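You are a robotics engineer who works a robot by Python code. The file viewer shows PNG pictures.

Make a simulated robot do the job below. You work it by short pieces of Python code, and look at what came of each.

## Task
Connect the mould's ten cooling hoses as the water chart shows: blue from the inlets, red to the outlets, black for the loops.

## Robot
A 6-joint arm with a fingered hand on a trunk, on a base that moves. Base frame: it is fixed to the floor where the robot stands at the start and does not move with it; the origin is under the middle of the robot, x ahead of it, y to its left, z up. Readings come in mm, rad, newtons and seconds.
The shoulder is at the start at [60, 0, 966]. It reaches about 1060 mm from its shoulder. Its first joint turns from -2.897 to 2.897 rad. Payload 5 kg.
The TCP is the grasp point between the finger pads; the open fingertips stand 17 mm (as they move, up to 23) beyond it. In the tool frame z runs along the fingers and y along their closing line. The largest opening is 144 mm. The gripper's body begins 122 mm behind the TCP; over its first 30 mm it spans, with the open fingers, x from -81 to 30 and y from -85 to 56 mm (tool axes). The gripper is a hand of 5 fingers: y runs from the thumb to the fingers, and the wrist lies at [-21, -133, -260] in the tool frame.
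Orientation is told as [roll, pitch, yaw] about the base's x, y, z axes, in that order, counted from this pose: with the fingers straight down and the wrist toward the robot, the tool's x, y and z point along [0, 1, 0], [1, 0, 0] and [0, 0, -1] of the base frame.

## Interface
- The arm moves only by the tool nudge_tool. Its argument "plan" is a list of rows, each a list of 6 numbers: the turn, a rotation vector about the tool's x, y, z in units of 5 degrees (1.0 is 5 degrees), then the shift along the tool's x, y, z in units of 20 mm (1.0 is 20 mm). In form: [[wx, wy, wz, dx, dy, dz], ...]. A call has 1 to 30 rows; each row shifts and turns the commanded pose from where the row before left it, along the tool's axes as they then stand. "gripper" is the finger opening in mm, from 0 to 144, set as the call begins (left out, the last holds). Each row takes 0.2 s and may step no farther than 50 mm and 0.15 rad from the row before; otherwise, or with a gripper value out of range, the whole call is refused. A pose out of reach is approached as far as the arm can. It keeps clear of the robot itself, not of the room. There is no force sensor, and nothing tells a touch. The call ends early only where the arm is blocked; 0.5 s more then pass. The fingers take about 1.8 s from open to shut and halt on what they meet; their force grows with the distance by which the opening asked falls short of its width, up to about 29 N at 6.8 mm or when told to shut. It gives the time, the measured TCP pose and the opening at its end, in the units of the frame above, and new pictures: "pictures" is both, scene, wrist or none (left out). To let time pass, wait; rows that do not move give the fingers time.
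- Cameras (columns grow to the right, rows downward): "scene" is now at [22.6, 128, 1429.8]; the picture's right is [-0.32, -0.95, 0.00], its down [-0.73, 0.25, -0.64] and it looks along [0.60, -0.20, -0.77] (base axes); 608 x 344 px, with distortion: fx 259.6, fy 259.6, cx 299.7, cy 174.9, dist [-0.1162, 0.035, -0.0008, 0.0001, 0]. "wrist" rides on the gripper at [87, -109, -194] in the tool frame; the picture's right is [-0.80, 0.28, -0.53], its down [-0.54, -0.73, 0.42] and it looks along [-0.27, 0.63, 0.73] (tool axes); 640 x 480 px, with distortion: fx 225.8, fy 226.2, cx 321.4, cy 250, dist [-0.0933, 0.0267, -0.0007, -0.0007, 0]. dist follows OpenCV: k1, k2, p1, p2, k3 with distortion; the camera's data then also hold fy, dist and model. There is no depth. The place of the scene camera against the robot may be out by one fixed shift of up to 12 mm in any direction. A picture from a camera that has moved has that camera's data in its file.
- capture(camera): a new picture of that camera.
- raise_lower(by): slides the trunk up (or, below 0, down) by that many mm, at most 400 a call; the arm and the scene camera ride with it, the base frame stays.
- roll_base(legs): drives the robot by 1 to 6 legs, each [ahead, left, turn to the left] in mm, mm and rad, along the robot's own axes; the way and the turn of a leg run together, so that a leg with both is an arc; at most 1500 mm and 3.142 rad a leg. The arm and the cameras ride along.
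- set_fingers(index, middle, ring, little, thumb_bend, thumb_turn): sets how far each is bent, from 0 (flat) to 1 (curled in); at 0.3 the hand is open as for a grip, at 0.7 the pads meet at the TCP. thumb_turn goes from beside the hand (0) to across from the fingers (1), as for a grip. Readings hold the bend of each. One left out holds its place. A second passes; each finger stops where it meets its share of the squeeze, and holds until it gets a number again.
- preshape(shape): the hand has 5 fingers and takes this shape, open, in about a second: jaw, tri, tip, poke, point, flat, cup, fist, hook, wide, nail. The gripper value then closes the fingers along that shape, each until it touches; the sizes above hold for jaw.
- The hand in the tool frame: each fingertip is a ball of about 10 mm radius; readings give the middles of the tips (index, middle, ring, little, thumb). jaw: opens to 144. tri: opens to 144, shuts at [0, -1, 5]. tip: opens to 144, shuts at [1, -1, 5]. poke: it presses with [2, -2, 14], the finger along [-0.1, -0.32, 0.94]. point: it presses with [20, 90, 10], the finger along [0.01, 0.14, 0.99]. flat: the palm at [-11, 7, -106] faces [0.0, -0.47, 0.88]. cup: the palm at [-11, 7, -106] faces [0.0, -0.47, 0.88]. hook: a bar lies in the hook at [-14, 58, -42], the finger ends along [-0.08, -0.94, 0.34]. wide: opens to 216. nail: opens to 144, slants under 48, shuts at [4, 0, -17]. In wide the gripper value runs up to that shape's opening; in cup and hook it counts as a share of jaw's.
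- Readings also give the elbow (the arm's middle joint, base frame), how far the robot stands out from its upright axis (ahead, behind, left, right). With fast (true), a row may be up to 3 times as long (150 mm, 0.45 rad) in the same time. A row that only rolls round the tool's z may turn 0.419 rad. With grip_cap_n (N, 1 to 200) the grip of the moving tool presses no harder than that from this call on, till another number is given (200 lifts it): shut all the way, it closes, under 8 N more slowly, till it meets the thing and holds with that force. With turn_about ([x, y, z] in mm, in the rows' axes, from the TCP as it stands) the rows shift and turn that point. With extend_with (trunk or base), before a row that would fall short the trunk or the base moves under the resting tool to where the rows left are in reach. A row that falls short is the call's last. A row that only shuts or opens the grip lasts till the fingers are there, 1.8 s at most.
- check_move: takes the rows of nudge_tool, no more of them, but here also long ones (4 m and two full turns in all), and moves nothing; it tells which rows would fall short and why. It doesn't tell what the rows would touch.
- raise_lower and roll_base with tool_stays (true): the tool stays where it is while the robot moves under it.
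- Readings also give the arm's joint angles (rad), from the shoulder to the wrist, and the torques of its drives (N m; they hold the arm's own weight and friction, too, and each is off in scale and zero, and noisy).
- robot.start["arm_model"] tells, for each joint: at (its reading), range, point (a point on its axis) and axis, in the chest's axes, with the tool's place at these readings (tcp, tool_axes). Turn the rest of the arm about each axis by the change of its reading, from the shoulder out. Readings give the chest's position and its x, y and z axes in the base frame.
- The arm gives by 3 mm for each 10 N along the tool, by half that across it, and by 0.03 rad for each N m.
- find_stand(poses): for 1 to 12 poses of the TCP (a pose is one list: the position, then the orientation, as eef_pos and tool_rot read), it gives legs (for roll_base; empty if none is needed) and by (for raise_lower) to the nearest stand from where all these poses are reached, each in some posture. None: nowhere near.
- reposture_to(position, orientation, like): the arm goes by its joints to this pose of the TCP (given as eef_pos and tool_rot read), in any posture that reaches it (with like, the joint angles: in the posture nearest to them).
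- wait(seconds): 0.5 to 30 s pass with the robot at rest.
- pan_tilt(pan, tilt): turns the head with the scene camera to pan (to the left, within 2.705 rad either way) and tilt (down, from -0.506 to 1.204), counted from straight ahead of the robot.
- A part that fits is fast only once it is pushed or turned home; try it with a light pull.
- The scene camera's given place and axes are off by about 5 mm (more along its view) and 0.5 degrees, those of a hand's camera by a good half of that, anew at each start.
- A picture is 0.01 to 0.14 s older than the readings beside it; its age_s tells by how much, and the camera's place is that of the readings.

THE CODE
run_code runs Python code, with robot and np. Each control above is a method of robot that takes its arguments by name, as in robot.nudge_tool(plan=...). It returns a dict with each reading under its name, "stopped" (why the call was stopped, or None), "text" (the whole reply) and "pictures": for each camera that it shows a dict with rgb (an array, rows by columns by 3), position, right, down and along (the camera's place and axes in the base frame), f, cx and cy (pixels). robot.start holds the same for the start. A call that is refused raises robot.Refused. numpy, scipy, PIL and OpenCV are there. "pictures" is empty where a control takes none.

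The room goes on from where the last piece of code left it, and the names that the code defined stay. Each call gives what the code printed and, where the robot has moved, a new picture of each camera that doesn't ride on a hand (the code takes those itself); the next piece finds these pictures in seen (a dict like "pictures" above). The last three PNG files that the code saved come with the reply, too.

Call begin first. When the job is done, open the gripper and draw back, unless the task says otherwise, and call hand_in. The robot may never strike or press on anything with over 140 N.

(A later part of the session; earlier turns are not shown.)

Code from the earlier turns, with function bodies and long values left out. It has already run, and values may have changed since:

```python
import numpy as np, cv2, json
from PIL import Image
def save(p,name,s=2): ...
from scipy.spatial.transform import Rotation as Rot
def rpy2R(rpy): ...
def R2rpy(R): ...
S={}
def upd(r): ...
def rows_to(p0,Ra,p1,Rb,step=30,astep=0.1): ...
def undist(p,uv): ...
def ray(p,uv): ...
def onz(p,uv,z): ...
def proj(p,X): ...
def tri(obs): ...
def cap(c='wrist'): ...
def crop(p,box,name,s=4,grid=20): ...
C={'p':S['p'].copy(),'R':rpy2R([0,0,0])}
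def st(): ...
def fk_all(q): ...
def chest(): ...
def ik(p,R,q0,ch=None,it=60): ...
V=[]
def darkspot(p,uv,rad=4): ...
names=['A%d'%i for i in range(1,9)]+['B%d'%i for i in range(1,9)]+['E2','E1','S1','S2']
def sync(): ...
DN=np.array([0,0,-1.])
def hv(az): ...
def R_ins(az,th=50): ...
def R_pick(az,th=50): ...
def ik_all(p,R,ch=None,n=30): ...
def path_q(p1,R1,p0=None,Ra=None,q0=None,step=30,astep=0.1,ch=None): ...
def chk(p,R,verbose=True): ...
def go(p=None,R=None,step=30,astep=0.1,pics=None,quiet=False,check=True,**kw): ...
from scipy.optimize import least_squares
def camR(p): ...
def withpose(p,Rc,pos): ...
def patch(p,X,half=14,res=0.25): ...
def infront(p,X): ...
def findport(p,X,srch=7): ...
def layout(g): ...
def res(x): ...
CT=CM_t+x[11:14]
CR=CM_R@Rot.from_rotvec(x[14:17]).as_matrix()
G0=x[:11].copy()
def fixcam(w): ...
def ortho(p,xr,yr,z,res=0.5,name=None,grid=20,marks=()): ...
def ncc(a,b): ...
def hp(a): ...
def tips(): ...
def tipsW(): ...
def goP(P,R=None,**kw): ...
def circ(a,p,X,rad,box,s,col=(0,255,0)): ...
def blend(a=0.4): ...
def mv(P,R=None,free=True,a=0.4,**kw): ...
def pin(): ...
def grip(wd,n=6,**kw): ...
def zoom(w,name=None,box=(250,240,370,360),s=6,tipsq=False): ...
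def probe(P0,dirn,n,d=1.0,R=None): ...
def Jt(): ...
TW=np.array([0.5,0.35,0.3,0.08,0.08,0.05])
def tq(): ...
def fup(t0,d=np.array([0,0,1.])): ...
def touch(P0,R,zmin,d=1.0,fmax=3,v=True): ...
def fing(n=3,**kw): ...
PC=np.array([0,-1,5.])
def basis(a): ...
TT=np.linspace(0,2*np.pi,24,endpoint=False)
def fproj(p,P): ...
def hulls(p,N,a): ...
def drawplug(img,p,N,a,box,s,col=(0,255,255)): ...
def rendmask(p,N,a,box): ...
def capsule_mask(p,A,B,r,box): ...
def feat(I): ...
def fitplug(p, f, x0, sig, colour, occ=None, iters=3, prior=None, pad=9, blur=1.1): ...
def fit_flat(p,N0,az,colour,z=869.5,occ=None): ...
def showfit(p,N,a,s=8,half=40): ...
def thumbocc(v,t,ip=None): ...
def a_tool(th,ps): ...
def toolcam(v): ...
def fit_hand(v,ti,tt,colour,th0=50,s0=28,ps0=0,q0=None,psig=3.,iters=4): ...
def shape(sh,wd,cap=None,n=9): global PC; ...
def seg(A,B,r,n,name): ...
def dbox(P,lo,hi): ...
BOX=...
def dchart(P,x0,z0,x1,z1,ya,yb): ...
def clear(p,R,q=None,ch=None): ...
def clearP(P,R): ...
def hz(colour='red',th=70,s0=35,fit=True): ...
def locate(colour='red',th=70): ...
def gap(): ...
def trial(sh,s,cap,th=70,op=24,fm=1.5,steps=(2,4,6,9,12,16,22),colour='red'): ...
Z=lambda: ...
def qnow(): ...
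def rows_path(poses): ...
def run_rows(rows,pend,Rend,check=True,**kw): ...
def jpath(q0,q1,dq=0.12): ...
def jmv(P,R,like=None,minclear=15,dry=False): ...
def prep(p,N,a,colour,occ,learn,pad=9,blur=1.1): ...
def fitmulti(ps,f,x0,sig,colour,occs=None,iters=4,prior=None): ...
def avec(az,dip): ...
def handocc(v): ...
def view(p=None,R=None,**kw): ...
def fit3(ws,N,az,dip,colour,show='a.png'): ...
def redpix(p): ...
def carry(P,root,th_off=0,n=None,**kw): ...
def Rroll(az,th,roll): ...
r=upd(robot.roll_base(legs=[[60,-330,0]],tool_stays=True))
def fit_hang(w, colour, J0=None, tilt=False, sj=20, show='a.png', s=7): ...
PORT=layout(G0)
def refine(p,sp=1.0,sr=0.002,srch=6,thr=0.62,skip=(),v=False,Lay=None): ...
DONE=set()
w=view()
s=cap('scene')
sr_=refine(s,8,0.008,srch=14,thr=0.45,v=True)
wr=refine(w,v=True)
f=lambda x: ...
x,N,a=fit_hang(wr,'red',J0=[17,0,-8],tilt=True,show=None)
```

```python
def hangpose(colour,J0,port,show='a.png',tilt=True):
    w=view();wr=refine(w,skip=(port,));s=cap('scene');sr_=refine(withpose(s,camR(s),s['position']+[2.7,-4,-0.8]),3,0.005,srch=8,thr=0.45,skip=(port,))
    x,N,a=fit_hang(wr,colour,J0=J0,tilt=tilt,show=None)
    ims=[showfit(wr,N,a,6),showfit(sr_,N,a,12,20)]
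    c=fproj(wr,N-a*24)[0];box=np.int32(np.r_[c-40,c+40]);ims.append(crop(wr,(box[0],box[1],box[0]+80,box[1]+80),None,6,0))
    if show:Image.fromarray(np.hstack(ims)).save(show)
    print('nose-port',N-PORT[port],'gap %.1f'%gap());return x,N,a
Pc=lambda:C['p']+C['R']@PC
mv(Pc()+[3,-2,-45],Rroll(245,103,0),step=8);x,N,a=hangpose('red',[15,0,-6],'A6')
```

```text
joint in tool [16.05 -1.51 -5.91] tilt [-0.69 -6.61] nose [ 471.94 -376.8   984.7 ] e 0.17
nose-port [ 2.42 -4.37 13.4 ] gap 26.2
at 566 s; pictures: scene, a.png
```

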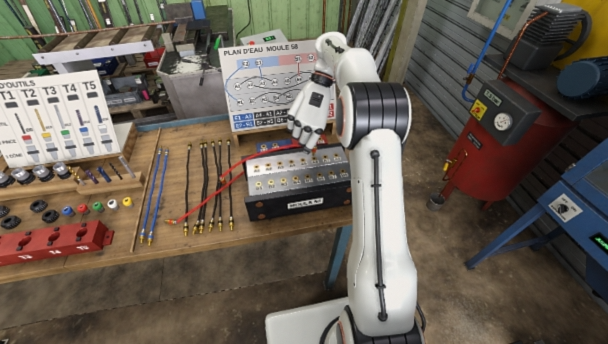

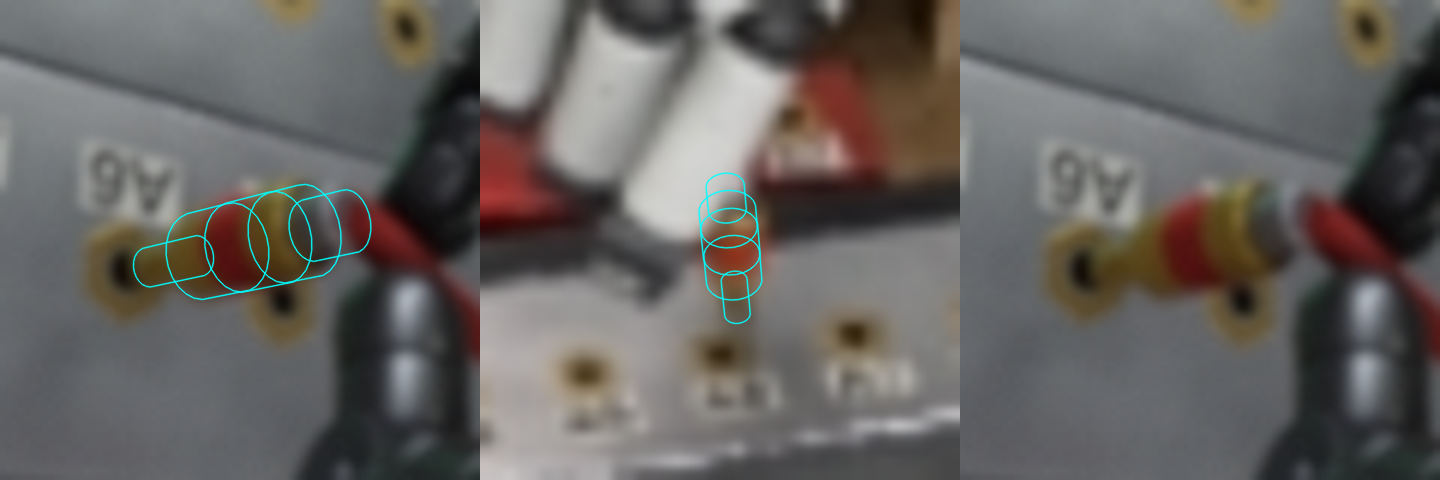

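```python
def occs_all(v):
    t=v['tips'];W=lambda X:v['tp']+v['tR']@np.array(X,float)
    return handocc(v)+[(W(t[0]+[2,22,-10.]),W([10,48,-50.]),13),(W([10,48,-50.]),W([10,35,-90.]),15)]
def visible_occ(p,occ,N,a):
    c=N-24*a;dc=np.linalg.norm(c-p['position'])
    return [o for o in occ if min(np.linalg.norm(o[0]-p['position']),np.linalg.norm(o[1]-p['position']))<dc+8]
def fit2(ps,colour,N0,a0,w,tsig=0.15,blurs=(1.1,0.65),gain=(1,2.0),Jz=None):
    def f(x):
        a=np.array([x[3],x[4],-1.]);return x[:3],a/np.linalg.norm(a)
    x=np.r_[N0,a0[:2]/-a0[2]];sig=np.array([.5,.5,.6,.02,.02]);occ=occs_all(w)
    for it in range(4):
        RS=[prep(p,*f(x),colour,occ if k==0 else visible_occ(p,occ,*f(x)),it>1,blur=blurs[k],pad=9 if k==0 else 6) for k,p in enumerate(ps)]
        def rs(x):
            N,a=f(x);return np.concatenate([g(N,a)*gain[k] for k,(g,_) in enumerate(RS)]+[x[3:]/tsig]+([[((N-48*a)[2]-Jz)/3]] if Jz else []))
        for k in range(5):
            r=rs(x);J=np.stack([(rs(x+sig[i]*np.eye(5)[i])-rs(x-sig[i]*np.eye(5)[i]))/2 for i in range(5)],1)
            d=-np.linalg.solve(J.T@J+0.03*np.eye(5),J.T@r);d=np.clip(d,-4,4)
            x=x+(d if (rs(x+d*sig)**2).sum()<(r**2).sum() else 0.3*d)*sig
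    return f(x)
def look2(colour,N0,a0,port,show='a.png',use_scene=True):
    w=view();wr=refine(w,skip=(port,));s=cap('scene');sr_=refine(withpose(s,camR(s),s['position']+[2.7,-4,-0.8]),3,0.005,srch=8,thr=0.45,skip=(port,))
    N,a=fit2([wr,sr_] if use_scene else [wr],colour,N0,a0,w)
    c=np.int32(fproj(wr,N-a*24)[0]-40);c2=np.int32(fproj(sr_,N-a*24)[0]-20)
    ims=[showfit(wr,N,a,5),crop(wr,(*c,*(c+80)),None,5,0),showfit(sr_,N,a,10,20),crop(sr_,(*c2,*(c2+40)),None,10,0)]
    if show:Image.fromarray(np.hstack(ims)).save(show)
    print('nose-port',N-PORT[port],'tilt',np.degrees(a[:2]),'joint-pinch',N-48*a-pin(),'gap %.1f'%gap());S['w']=wr;S['s']=sr_;return N,a
N,a=look2('red',N,a,'A6',None)
d=PORT['A6']+[0,0,4]-N;goP(Pc()+d,step=4);N,a=look2('red',N+d,a,'A6')
```

```text
nose-port [ 2.12 -1.19 15.68] tilt [-2.38 -0.13] joint-pinch [ -8.59 -17.72   4.77] gap 26.2
nose-port [-0.77  0.76  0.98] tilt [-2.65 -2.63] joint-pinch [ -8.24 -14.48   0.81] gap 26.2
at 571 s; pictures: scene, a.png
```

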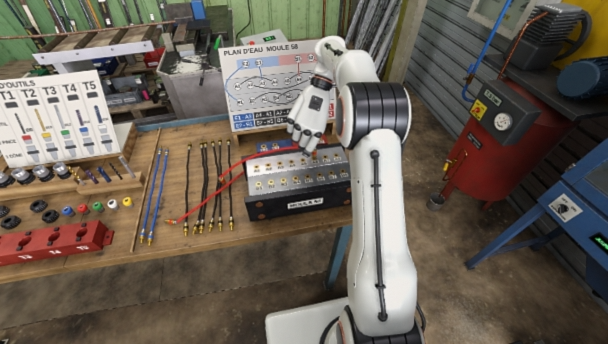

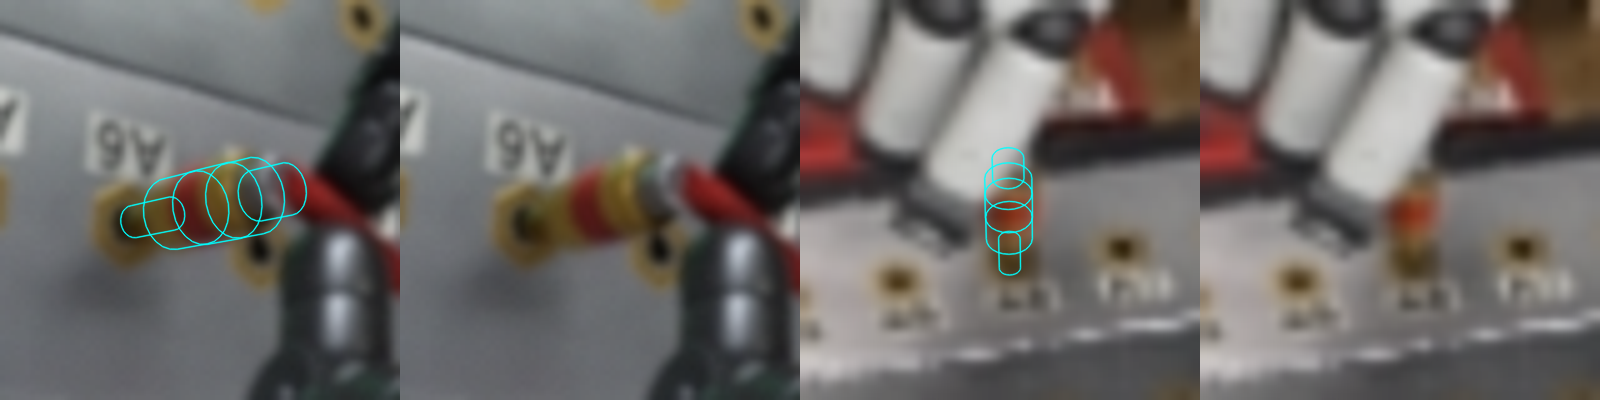

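```python
ims=[];t0=tq()
for k in range(4):
    goP(Pc()+[0,0,-4],step=2);w=view();wr=refine(w,skip=('A6',));c=np.int32(fproj(wr,PORT['A6']+[0,0,20])[0]-40);ims.append(crop(wr,(*c,*(c+80)),None,5,0));print(pin(),fup(t0),gap())
Image.fromarray(np.hstack(ims)).save('a.png')
```

```text
[ 478.73 -355.58 1014.48] -0.08703424401517863 26.184346468835155
[ 479.43 -355.78 1010.08] 1.791075286872621 25.16724061155692
[ 478.63 -355.68 1005.38] 3.046083980047163 23.301716674957664
[ 477.83 -356.15 1003.39] 4.880612011548946 24.008540147205952
at 577 s; pictures: scene, a.png
```

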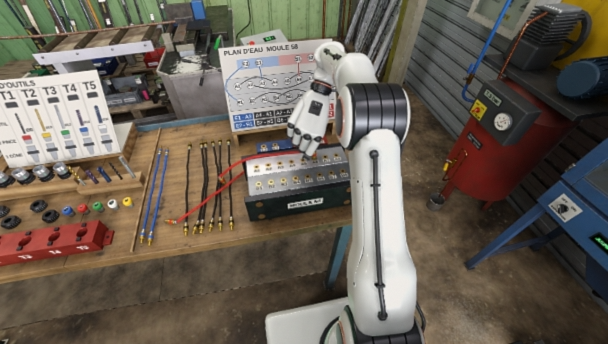

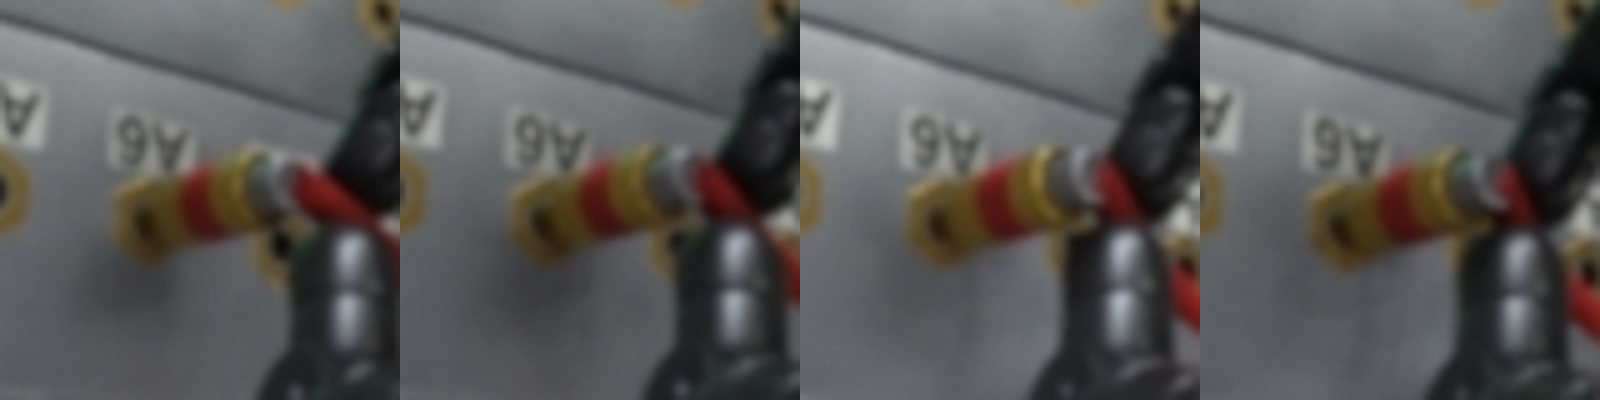

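```python
goP(Pc()+[0,0,8],step=3);print(fup(t0))
N,a=look2('red',PORT['A6']+[0,0,-3],DN,'A6',None)
wr=S['w'];c=np.int32(fproj(wr,PORT['A6']+[0,0,18])[0]-30);box=np.r_[c,c+60];ims=[]
for dz in (None,0,-5,-13):
    im=crop(wr,box,None,6.7,0)
    if dz is not None: drawplug(im,wr,PORT['A6']+[0,0,dz],DN,box,6.7)
    ims.append(im)
Image.fromarray(np.hstack(ims)).save('a.png')
```

```text
0.30831996870282
nose-port [-0.1  -0.96 -4.45] tilt [-0.01 -3.98] joint-pinch [ -9.59 -12.96   5.57] gap 24.3
at 578 s; pictures: scene, a.png
```

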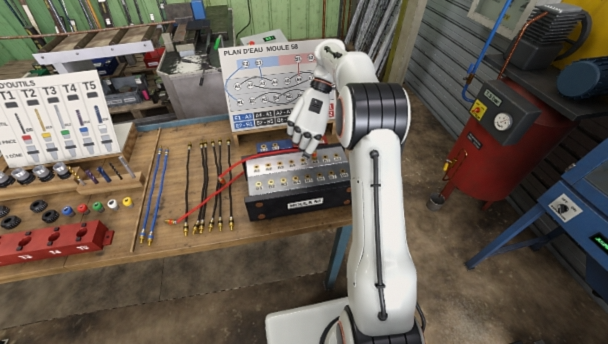

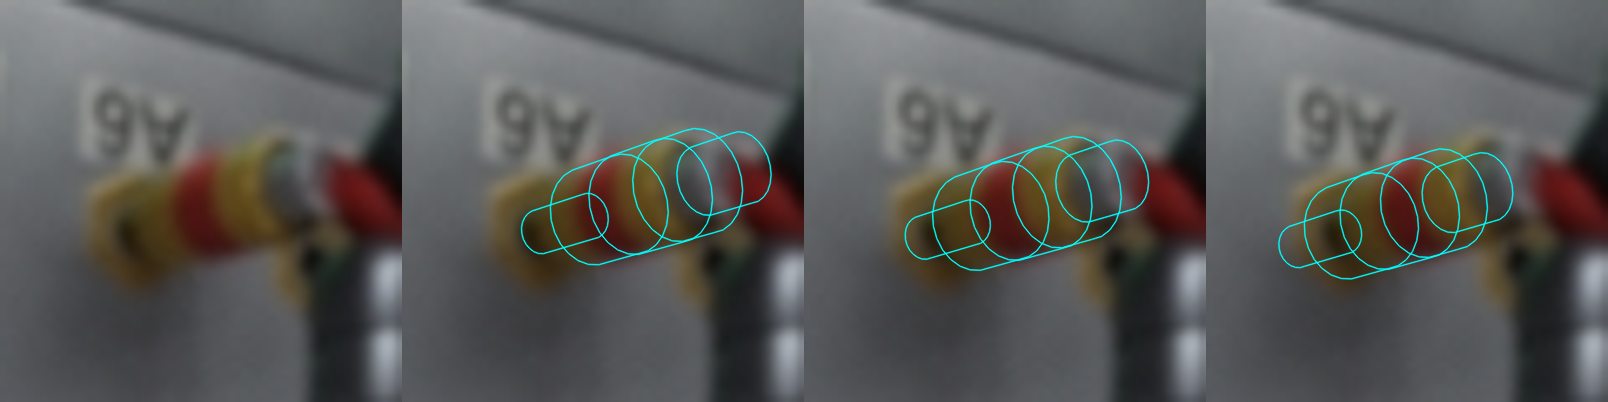

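```python
goP(Pc()+[0,0,2],step=3)
grip(16,n=6,grip_cap_n=15);ims=[Z()];print(gap())
mv(Pc()+[0,0,45],step=8);N,a=look2('red',PORT['A6']+[0,0,-5],DN,'A6')
```

```text
37.996052426535044
nose-port [ 0.11 -3.02 -4.48] tilt [-4.79 -7.62] joint-pinch [ -6.47 -14.08 -45.55] gap 38.0
at 583 s; pictures: scene, a.png
```

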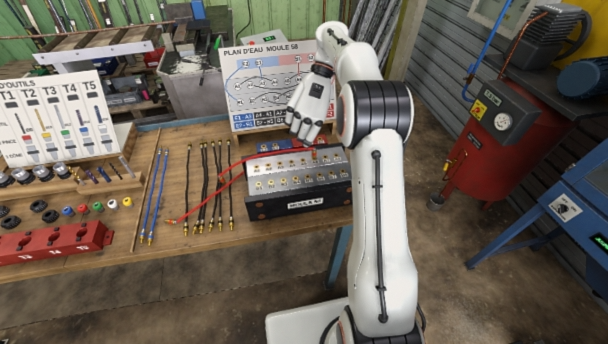

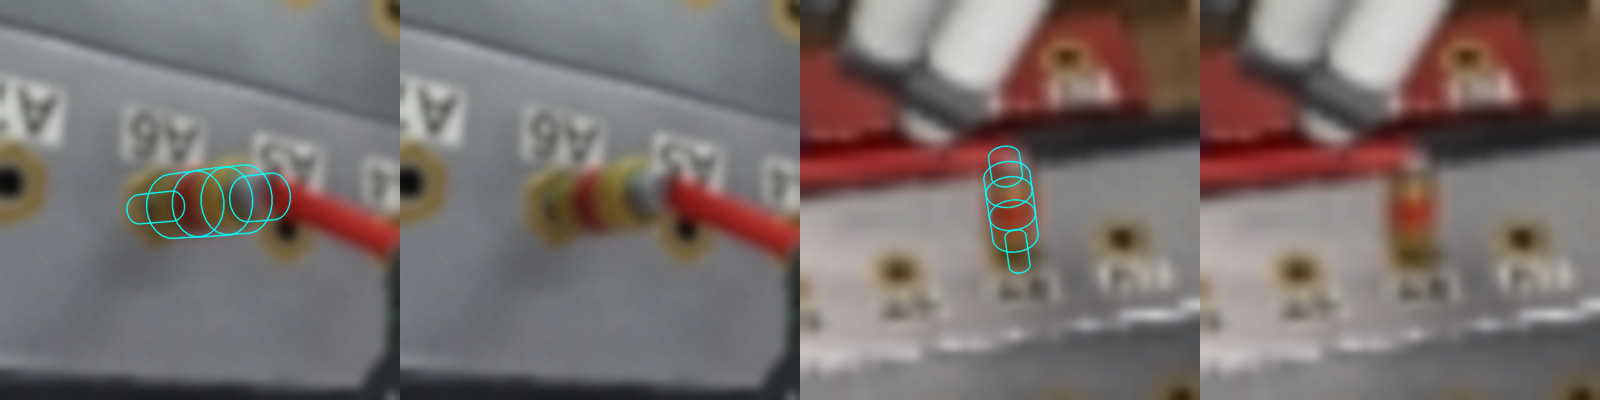

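```python
def f3(t0):
    J=Jt()/TW[:,None];return -np.linalg.solve(J.T@J+1e-3*np.eye(3),J.T@((tq()-t0)/TW))
grip(0,n=8,grip_cap_n=200)
R=Rroll(250,92,0);T=PORT['A6']-2*hv(250)
mv(T+[0,0,80],R);mv(T+[0,0,66],R)
def tipmid(): t=tips();return S['p']+S['R']@((t[0]+t[4])/2)
def wcorr():
    w=view();wr=refine(w,skip=('A6',));t=w['tips'];m=(t[0]+t[4])/2
    return wr['position']+camR(wr)@CR.T@(m-CT),wr
m,wr=wcorr();print('tipmid-port',m-PORT['A6'],tipmid()-PORT['A6'],tips()[[0,4]].ravel())
d=T-m;d[2]=0;goP(Pc()+d+[0,0,-3]);t0=tq();goP(Pc()+[0,0,-1]);t0=(t0+tq())/2
for k in range(14):
    goP(Pc()+[0,0,-2],quiet=True);F=f3(t0);print('cmd %.1f'%(Pc()[2]-PORT['A6'][2]),tipmid()-PORT['A6'],F,tips()[[0,4]].ravel())
    if F[2]>14:break
Image.fromarray(Z()).save('a.png')
```

```text
tipmid-port [ 1.38  0.45 65.82] [ 1.35  0.94 64.93] [  5.6   6.1 -15.6   3.1  -7.9 -19.4]
cmd 59.3 [ 0.74  2.94 59.33] [-1.22  0.67  0.3 ] [  5.6   6.1 -15.6   3.1  -7.9 -19.4]
cmd 57.3 [ 1.35  2.24 58.93] [-1.29  0.38  1.23] [  5.6   6.1 -15.6   3.1  -7.9 -19.4]
cmd 55.3 [ 1.45  1.64 56.33] [-0.43  0.21  1.16] [  5.6   6.1 -15.6   3.1  -7.9 -19.4]
cmd 53.3 [ 1.27  1.86 55.72] [ 0.31 -0.01  1.73] [  5.9   5.3 -15.8   3.1  -7.9 -19.4]
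cmd 51.3 [ 2.14  0.52 54.15] [0.61 0.51 4.92] [  7.2   4.6 -17.1   3.1  -7.9 -19.4]
cmd 49.3 [ 0.34  0.72 54.45] [0.59 0.67 6.81] [  7.2   4.6 -17.1   3.1  -7.9 -19.4]
cmd 47.3 [ 1.2   0.13 51.86] [0.42 0.43 6.48] [  7.2   4.6 -17.1   3.1  -7.9 -19.4]
cmd 45.3 [ 1.3   0.53 51.46] [ 0.96 -0.14  6.89] [  7.2   4.6 -17.1   3.1  -7.9 -19.4]
cmd 43.3 [ 0.39  1.19 49.98] [ 0.74 -0.23 10.83] [  7.2   4.6 -17.1   3.1  -7.9 -19.4]
cmd 41.3 [ 1.02 -0.35 48.78] [-0.64  0.11 14.91] [  7.2   4.6 -17.1   2.8  -8.3 -20.6]
at 595 s; pictures: scene, a.png
```

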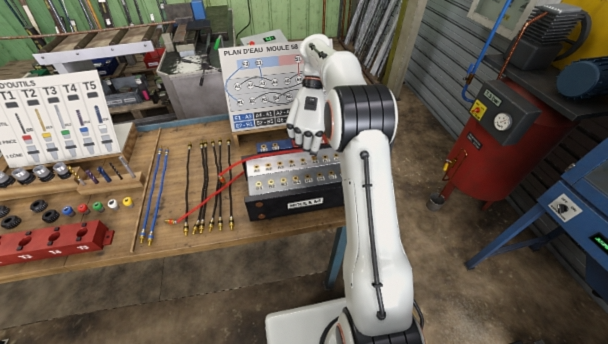

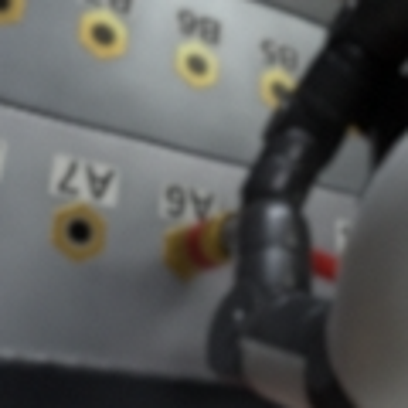

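```python
for k in range(8):
    goP(Pc()+[0,0,-1.5],quiet=True);F=f3(t0);print('cmd %.1f'%(Pc()[2]-PORT['A6'][2]),tipmid()-PORT['A6'],F,tips()[[0,4]].ravel())
    if F[2]>24:break
goP(T+[0,0,62],step=5);mv(T+[0,0,75]+25*hv(70),R)
def seat(port,colour,show='a.png',opts=(None,-9,-13)):
    w=view();wr=refine(w,skip=(port,));f=lambda x:(PORT[port]+[0,0,x[0]],DN)
    x,e=fitmulti([wr],f,[-10],[.6],colour,[handocc(w)]);print(port,'depth %.1f'%-x[0],'e %.2f'%e)
    c=np.int32(fproj(wr,PORT[port]+[0,0,18])[0]-30);box=np.r_[c,c+60];ims=[]
    for dz in opts:
        im=crop(wr,box,None,6.7,0)
        if dz is not None: drawplug(im,wr,PORT[port]+[0,0,dz],DN,box,6.7)
        ims.append(im)
    if show:Image.fromarray(np.hstack(ims)).save(show)
    return -x[0]
seat('A6','red')
```

```text
cmd 39.8 [ 1.08 -0.24 48.59] [-1.15  0.09 16.14] [  7.2   4.6 -17.1   2.8  -8.3 -20.6]
cmd 38.3 [ 1.48  0.36 47.99] [-1.73 -0.12 16.89] [  7.2   4.6 -17.1   2.8  -8.3 -20.6]
cmd 36.8 [ 0.18  0.16 47.59] [-2.26 -0.42 17.88] [  7.2   4.6 -17.1   2.8  -8.3 -20.6]
cmd 35.3 [ 1.22 -0.55 44.08] [-1.23 -0.12 13.92] [  7.2   4.6 -17.1   2.8  -8.3 -20.6]
cmd 33.8 [ 0.99 -0.44 43.89] [-0.66 -0.41 17.45] [  7.2   4.6 -17.1   2.8  -8.3 -20.6]
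cmd 32.3 [ 1.26  0.35 44.62] [-2.97  0.11 20.19] [  5.7   5.  -18.7   2.8  -8.3 -20.6]
cmd 30.8 [ 0.57  0.87 43.32] [-1.53 -0.04 23.69] [  5.7   5.  -18.7   2.8  -8.3 -20.6]
cmd 29.3 [ 0.47  0.79 43.17] [-2.51  0.19 25.94] [  5.8   5.4 -18.8   2.8  -8.3 -20.6]
A6 depth 14.4 e 0.19
at 601 s; pictures: scene, a.png
```

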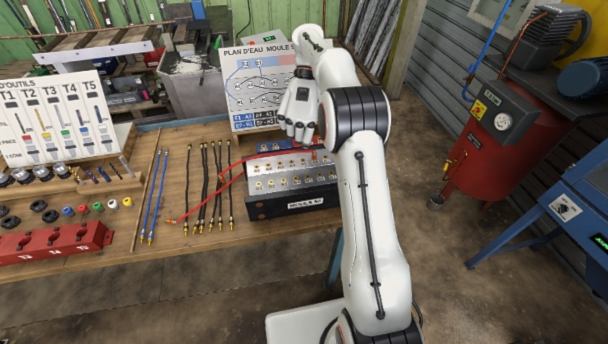

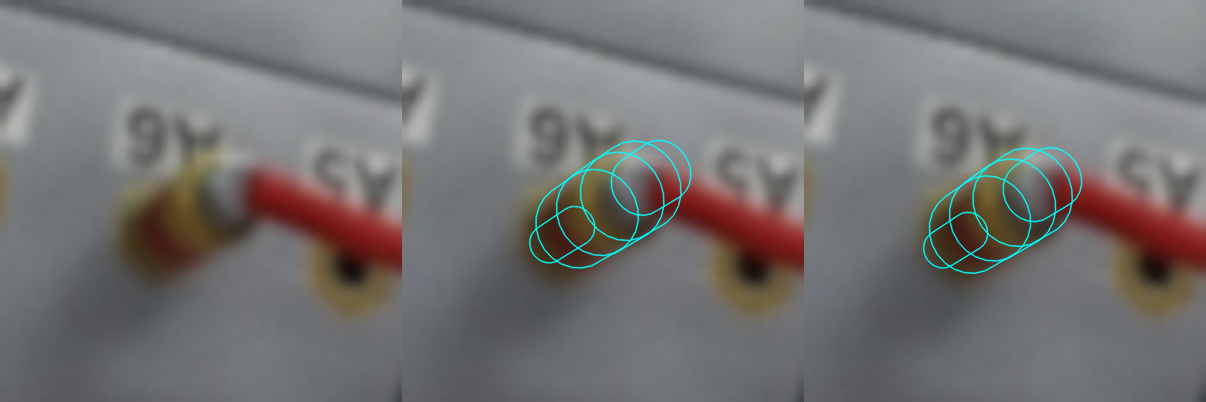

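```python
DONE.add('A6')
mv([430,-330,1120],Rroll(230,90,0))
jmv([470,-330,1080],R_ins(-30,45),dry=True)
```

```text
q [ 0.09  0.57  1.17 -1.77 -2.52  1.64] -> [ 0.09 -0.13  2.3  -1.58 -0.36  0.52] (112.4, 'mould', 'thumb') zmin 1080.0037404747839 [array([ 0.09, -0.13,  2.3 ,  1.38,  0.36, -2.81]), array([ 0.09, -0.13,  2.3 , -1.58, -0.36,  0.52])]
at 602 s; pictures: scene
```

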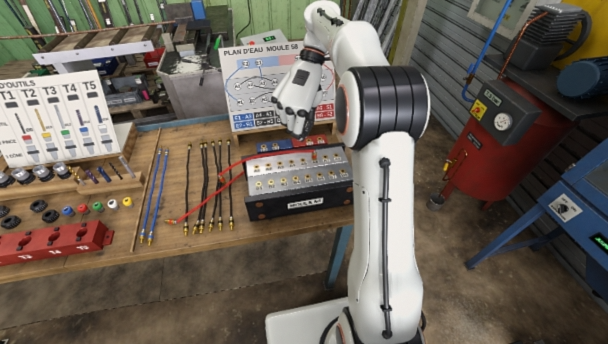

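```python
jmv([500,-330,1080],R_ins(-30,45));mv([560,-345,1040],R_ins(-30,55));seat('A6','red',opts=(None,-13,-17));save(fixcam(V[-1]),'b.png',1.5)
```

```text
A6 depth 13.0 e 0.30
at 608 s; pictures: scene, a.png, b.png
```

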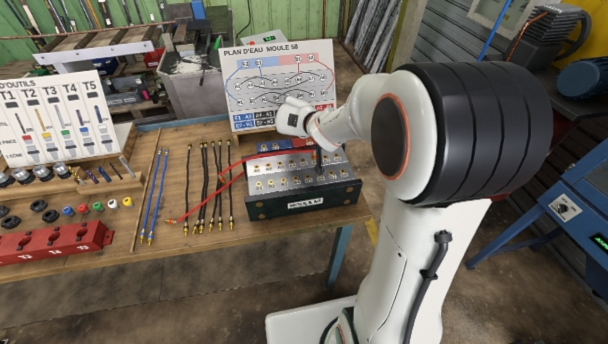

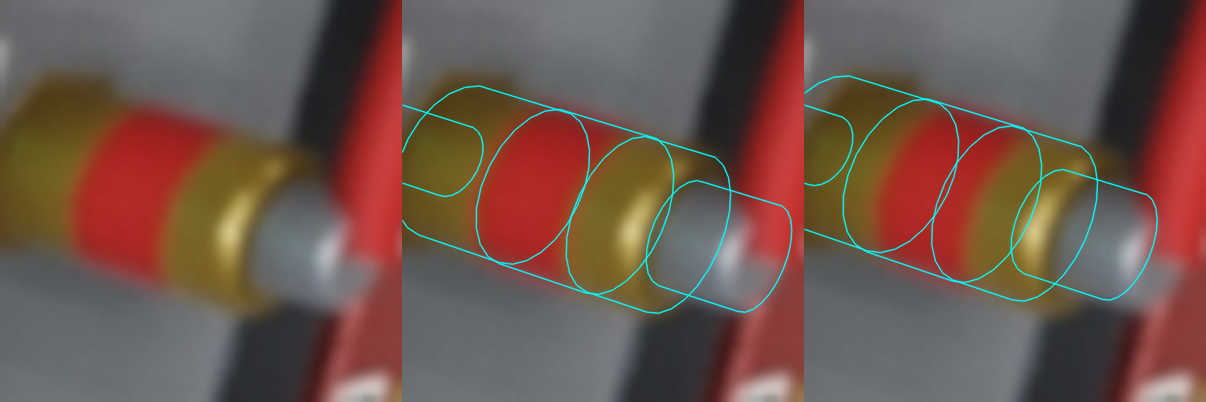

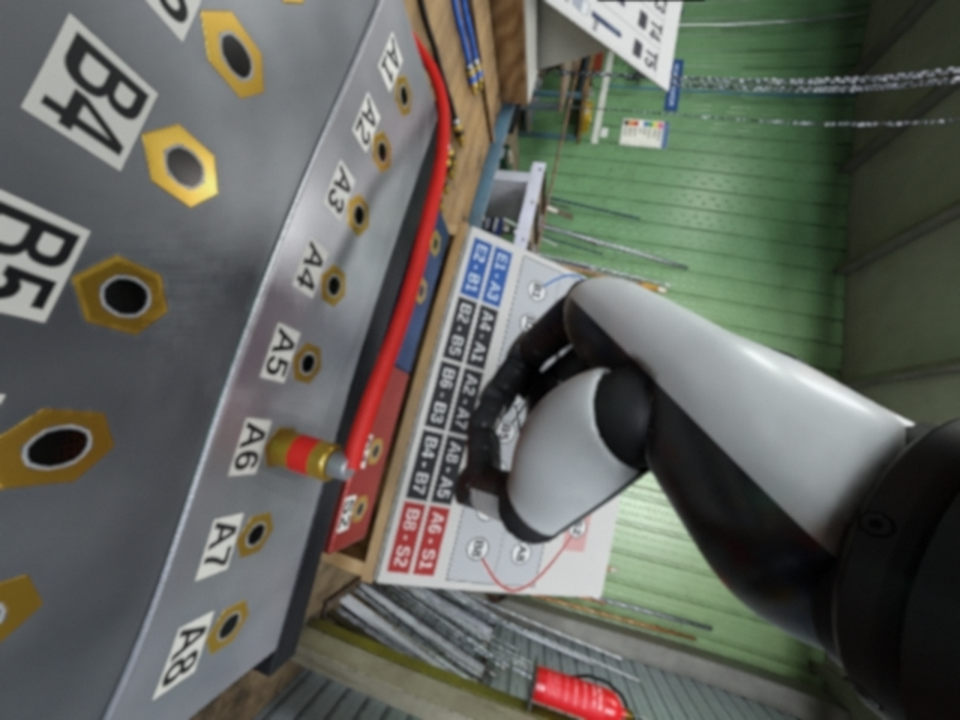

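```python
PALM=np.array([(335,332),(342,285),(368,255),(374,200),(400,182),(640,285),(640,480),(540,445),(430,325),(355,370)])
def handmask(w,p=None):
    p=p or w;box=np.array([0,0,p['rgb'].shape[1],p['rgb'].shape[0]]);m=np.zeros(p['rgb'].shape[:2],np.uint8)
    if p['f']<240: cv2.fillPoly(m,[PALM],1)
    for A,B,r in occs_all(w):
        Q=[]
        for X in (A,B):
            e,f=basis((X-p['position'])/np.linalg.norm(X-p['position']));Q.append(fproj(p,X+(r+1.5)*(np.outer(np.cos(TT),e)+np.outer(np.sin(TT),f))))
        cv2.fillConvexPoly(m,np.int32(cv2.convexHull(np.vstack(Q).astype(np.float32))[:,0]),1)
    return m
def likeness(p,colour):
    I=cv2.GaussianBlur(p['rgb'].astype(np.float32),(0,0),0.6);s=I.sum(-1)+60
    if colour=='red': return (I[...,0]-np.maximum(I[...,1],I[...,2]))/s*2
    if colour=='blue': return (I[...,2]-I[...,0])/s*2.5
    return -np.log(s)*0.8
def samp(L,uv): return cv2.remap(L,uv[:,0].astype(np.float32)[None],uv[:,1].astype(np.float32)[None],cv2.INTER_LINEAR,borderMode=cv2.BORDER_REPLICATE)[0]
def hosedir(ws,J,az0,dip0,colour,span=35,dspan=25,smax=50,freeJ=True):
    # direction az/dip of the hose pointing toward the swivel J
    Ls=[likeness(w,colour) for w in ws];Ms=[handmask(w).astype(np.float32) if 'tips' in w else np.zeros(w['rgb'].shape[:2],np.float32) for w in ws];ss=np.arange(7,smax,2.)
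    def score(az,dip,off=np.zeros(3)):
        t=avec(az,dip);P=J+off-ss[:,None]*t;tot=0
        for w,L,M in zip(ws,Ls,Ms):
            e=np.cross(t,P[0]-w['position']);e/=np.linalg.norm(e)
            U=[fproj(w,P+k*e) for k in (-6,-1.8,0,1.8,6)];v=[samp(L,u) for u in U];ok=1-np.max([samp(M,u) for u in U],0)
            c=(v[1]+v[2]+v[3])/3;tot+=((c-(v[0]+v[4])/2-0.3*np.abs(v[1]-v[3]))*ok).sum()/max(ok.sum(),8)
        return tot/len(ws)
    best=max(((score(a,d),a,d) for a in np.arange(az0-span,az0+span+1,3.) for d in np.arange(dip0-dspan,dip0+dspan+1,3.)))
    from scipy.optimize import minimize
    x0=np.r_[best[1],best[2],0,0,0]
    r=minimize(lambda x:-score(x[0],x[1],x[2:])+0.01*(x[2:]**2).sum()+2e-5*(x[1]-dip0)**2,x0,method='Nelder-Mead',options=dict(initial_simplex=np.vstack([x0,x0+np.diag([2,3,1,1,1.])]),xatol=0.05,fatol=1e-4))
    return r.x[0],r.x[1],J+r.x[2:],-r.fun
def showend(ws,N,a,J,t,name='a.png',s=5,half=45):
    ims=[]
    for w in ws:
        c=fproj(w,J)[0];box=np.int32(np.r_[c-half,c-half]);box[2:]+=2*half;im=crop(w,box,None,s,0);drawplug(im,w,N,a,box,s)
        for k in (0,10,20,30,40,50):
            u=(fproj(w,J-k*t)[0]-box[:2]+.5)*s;cv2.circle(im,(int(u[0]),int(u[1])),4 if k==20 else 2,(0,255,0),-1)
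        ims.append(im)
    Image.fromarray(np.hstack(ims)).save(name)
grip(20,n=3)
mv([540,-300,1100],R_ins(-30,50));R=R_pick(90,65)
jmv([520,-130,1050],R);w1=view();print(clearP([450,-120,1030],R_pick(130,65)));mv([450,-120,1030],R_pick(130,65));w2=view()
Image.fromarray(np.hstack([crop(w,(200,200,400,400),None,4,20) for w in (w1,w2)])).save('a.png');st()
```

```text
((69.7, 'mould', 'curled'), array([-0.07,  0.33,  1.83,  0.69,  1.02, -1.36]), np.float64(0.0))
t 617.9 p [ 449.2 -114.5 1013.5] cmd [ 448.4 -115.7 1013.3] rot [0.436, -0.007, 0.7] dR [ 0.   -0.01  0.  ] w 20.4 q [-0.073, 0.332, 0.0, 1.827, 0.691, 1.018, -1.361]
at 618 s; pictures: scene, a.png
```

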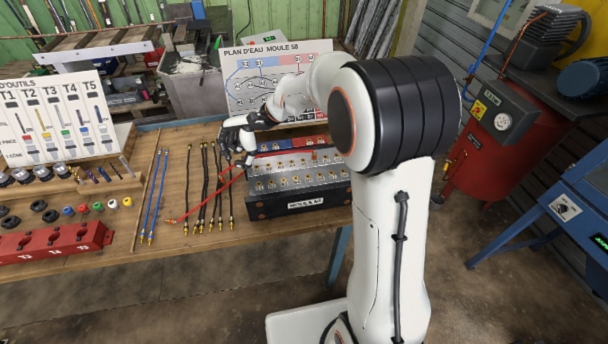

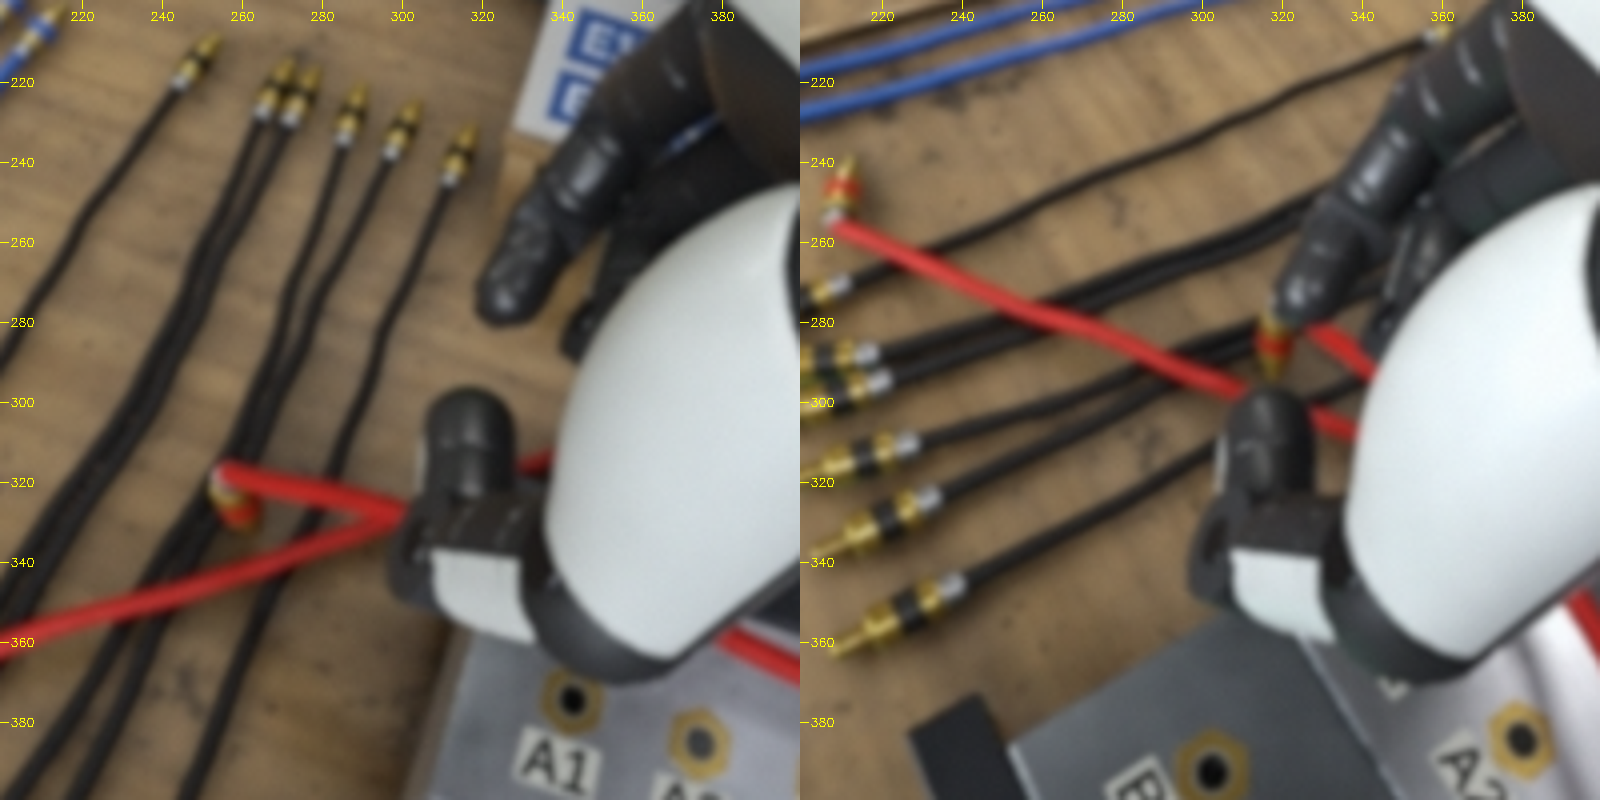

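```python
def pose_to_see(X,R,uv=(262,285),dist=300):
    n=undist(V[0],uv)[0];d=CR@np.array([n[0],n[1],1]);d/=np.linalg.norm(d)
    return np.array(X,float)-R@(CT+d*dist)+R@PC
J0,res_=tri([(w1,np.array([256,317.])),(w2,np.array([319,275.]))]);print(J0,res_)
R=R_pick(135,65);P=pose_to_see(J0,R,(270,270),320);print(P,clearP(P,R));mv(P,R);w2=view()
x=fit3([w1,w2],J0+[0,0,-48],0,89,'red',None)
```

```text
[516.88 -49.   907.25] [array([-0.6,  0.4]), array([0.6, 0. ])]
[ 539.52 -134.26  982.61] ((25.2, 'mould', 'thumb'), array([-0.03,  0.66,  1.46,  0.59,  1.16, -1.43]), np.float64(0.0))
fit N [513.34 -52.39 851.37] az 6.2 dip 93.5 e 0.40
at 620 s; pictures: scene
```

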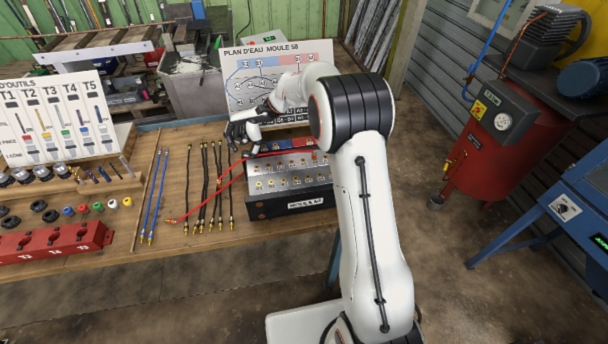

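```python
print(tipsW()[[0,4]]);mv(Pc()+[0,0,60]);w3=view()
Image.fromarray(np.hstack([crop(w,(200,200,400,400),None,4,20) for w in (w2,w3)])).save('a.png')
```

```text
[[ 555.38 -118.3   982.35]
 [ 525.08 -150.08  984.44]]
at 622 s; pictures: scene, a.png
```

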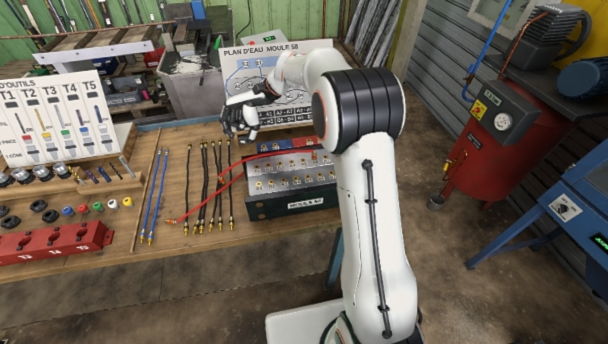

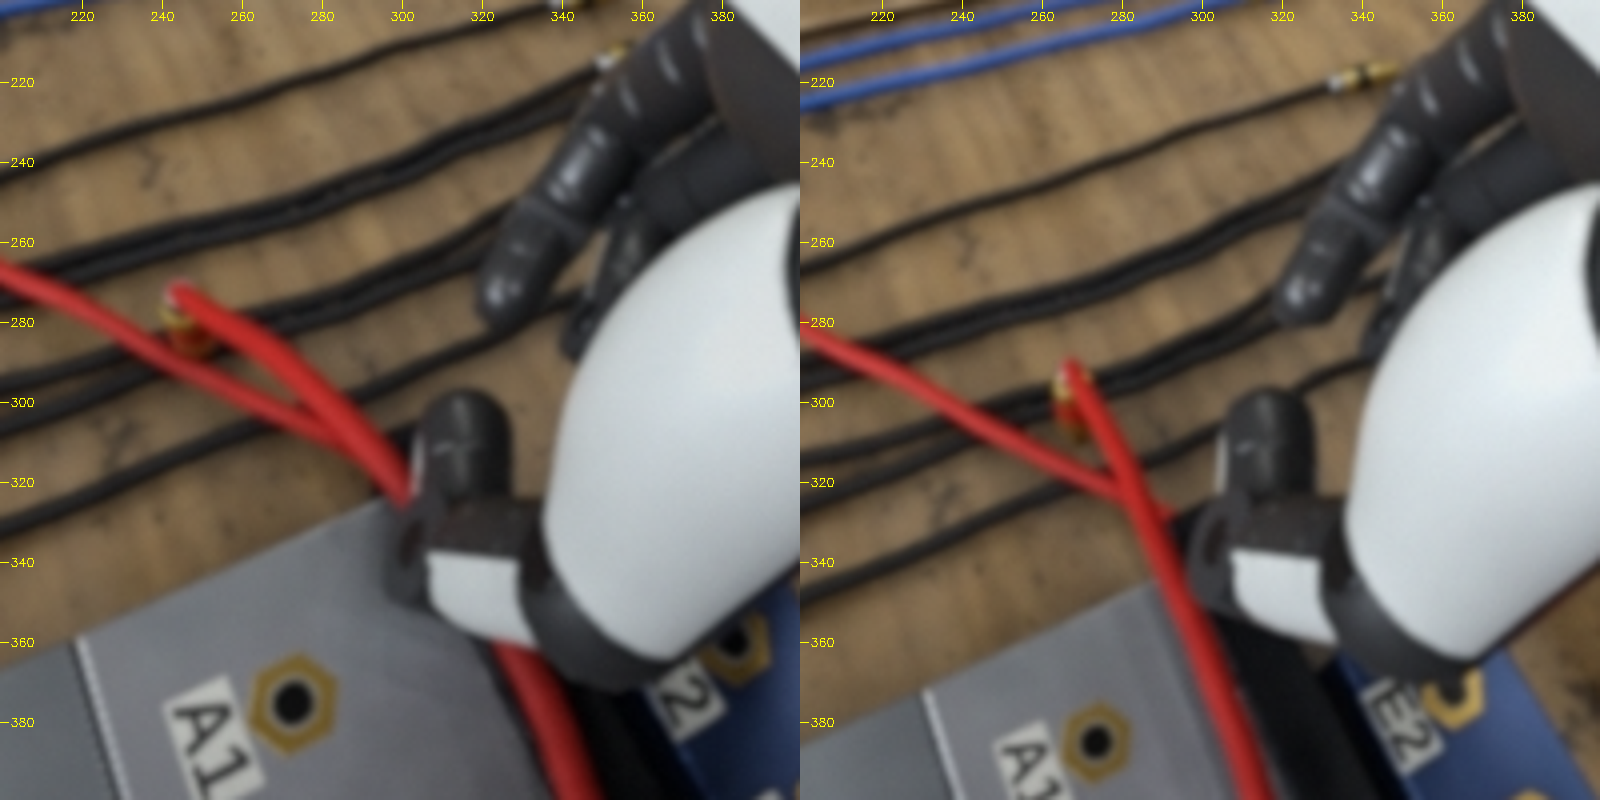

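```python
FS=[(np.array([4,22,-16.]),10,'itip'),(np.array([6,40,-28.]),11,'idip'),(np.array([3,-22,-18.]),10,'ttip'),(np.array([4,-46,-28.]),14,'tip_ip')]
def clearF(P,R):
    p=np.array(P,float)-R@PC;X=p+np.array([f[0] for f in FS])@R.T;r=np.array([f[1] for f in FS])
    D={k:(dbox(X,*b)-r).min() for k,b in BOX.items()};k=min(D,key=D.get);return round(D[k],1),k
R=R_pick(75,65);mv([545,-100,1045],R);w4=view()
ims=[crop(w,(200,200,400,400),None,4,20) for w in (w3,w4)];Image.fromarray(np.hstack(ims)).save('b.png')
J0,res_=tri([(w1,np.array([256,317.])),(w3,np.array([268,291.]))]);print(J0,res_,fproj(w4,J0))
```

```text
[512.88 -53.19 919.51] [array([0.1, 0.8]), array([ 0.4, -0.6])] [[272.77 351.1 ]]
at 625 s; pictures: scene, b.png
```

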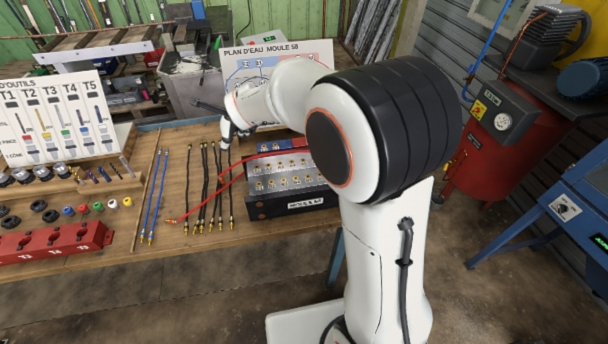

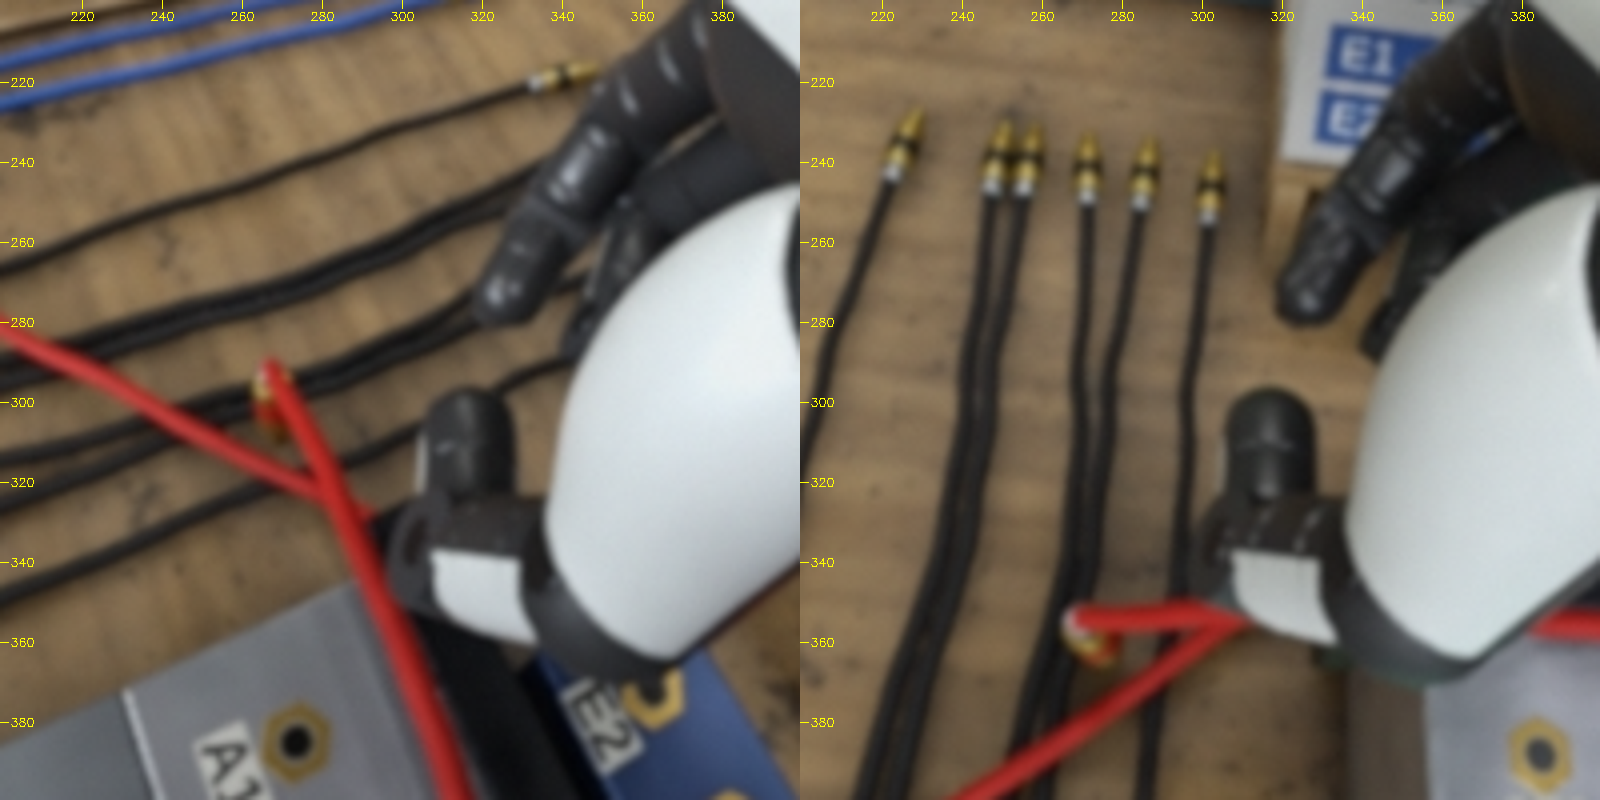

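```python
def scene():
    s=cap('scene');return refine(withpose(s,camR(s),s['position']+[2.7,-4,-0.8]),3,0.005,srch=8,thr=0.45)
s=scene();J0,res_=tri([(w3,np.array([267.5,291.])),(w4,np.array([268,354.]))]);print(J0,res_,fproj(s,J0))
crop(s,(205,145,265,195),'b.png',12,10)
az,dip,J,sc=hosedir([w3,w4,s],J0,80,30,'red');print(az,dip,J,sc)
showend([w3,w4,s],J+48*DN,DN,J,avec(az,dip))
```

```text
[512.85 -46.2  904.18] [array([-0.4,  0.3]), array([-0. , -0.6])] [[218.41 176.4 ]]
82.43308648048628 41.82266506553728 [512.83 -46.03 904.17] 0.31399586086524267
at 625 s; pictures: b.png, a.png
```

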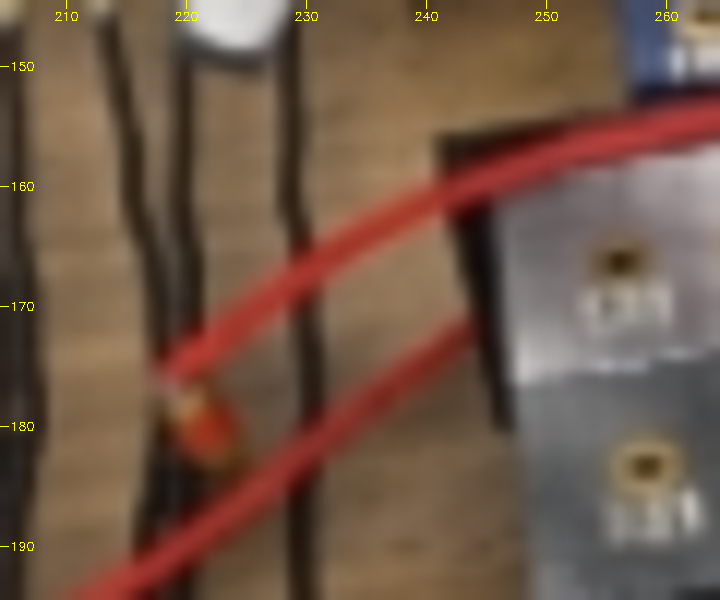

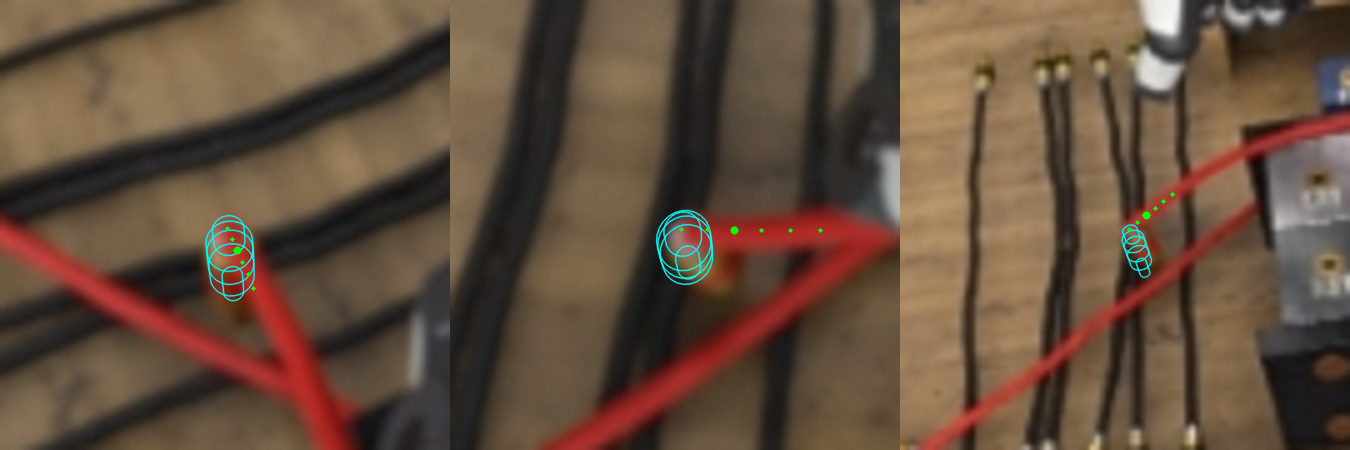

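```python
t=avec(82.5,38);G=J-22*t;R=R_pick(82.5,108);P=G-3.5*R[:,2]
print(P,clearP(P,R),clearF(P,R))
mv(P-90*R[:,2],R);mv(P-30*R[:,2],R);wa=view()
az,dip,J2,sc=hosedir([w3,w4,s,wa],J,82,38,'red',span=9,dspan=9);print(az,dip,J2,sc)
mv(P-8*R[:,2],R,step=8);mv(P,R,step=5);wb=view()
showend([wa,wb],J+48*DN,DN,J,t,s=7)
```

```text
[510.71 -62.15 921.05] ((22.5, 'mould', 'curled'), array([-0.63,  0.61,  1.63, -1.2 ,  0.97,  1.04]), np.float64(0.0)) (np.float64(47.9), 'bench')
82.86910421170543 41.81554073316819 [512.38 -45.71 903.63] 0.3452292156284924
at 631 s; pictures: scene, a.png
```

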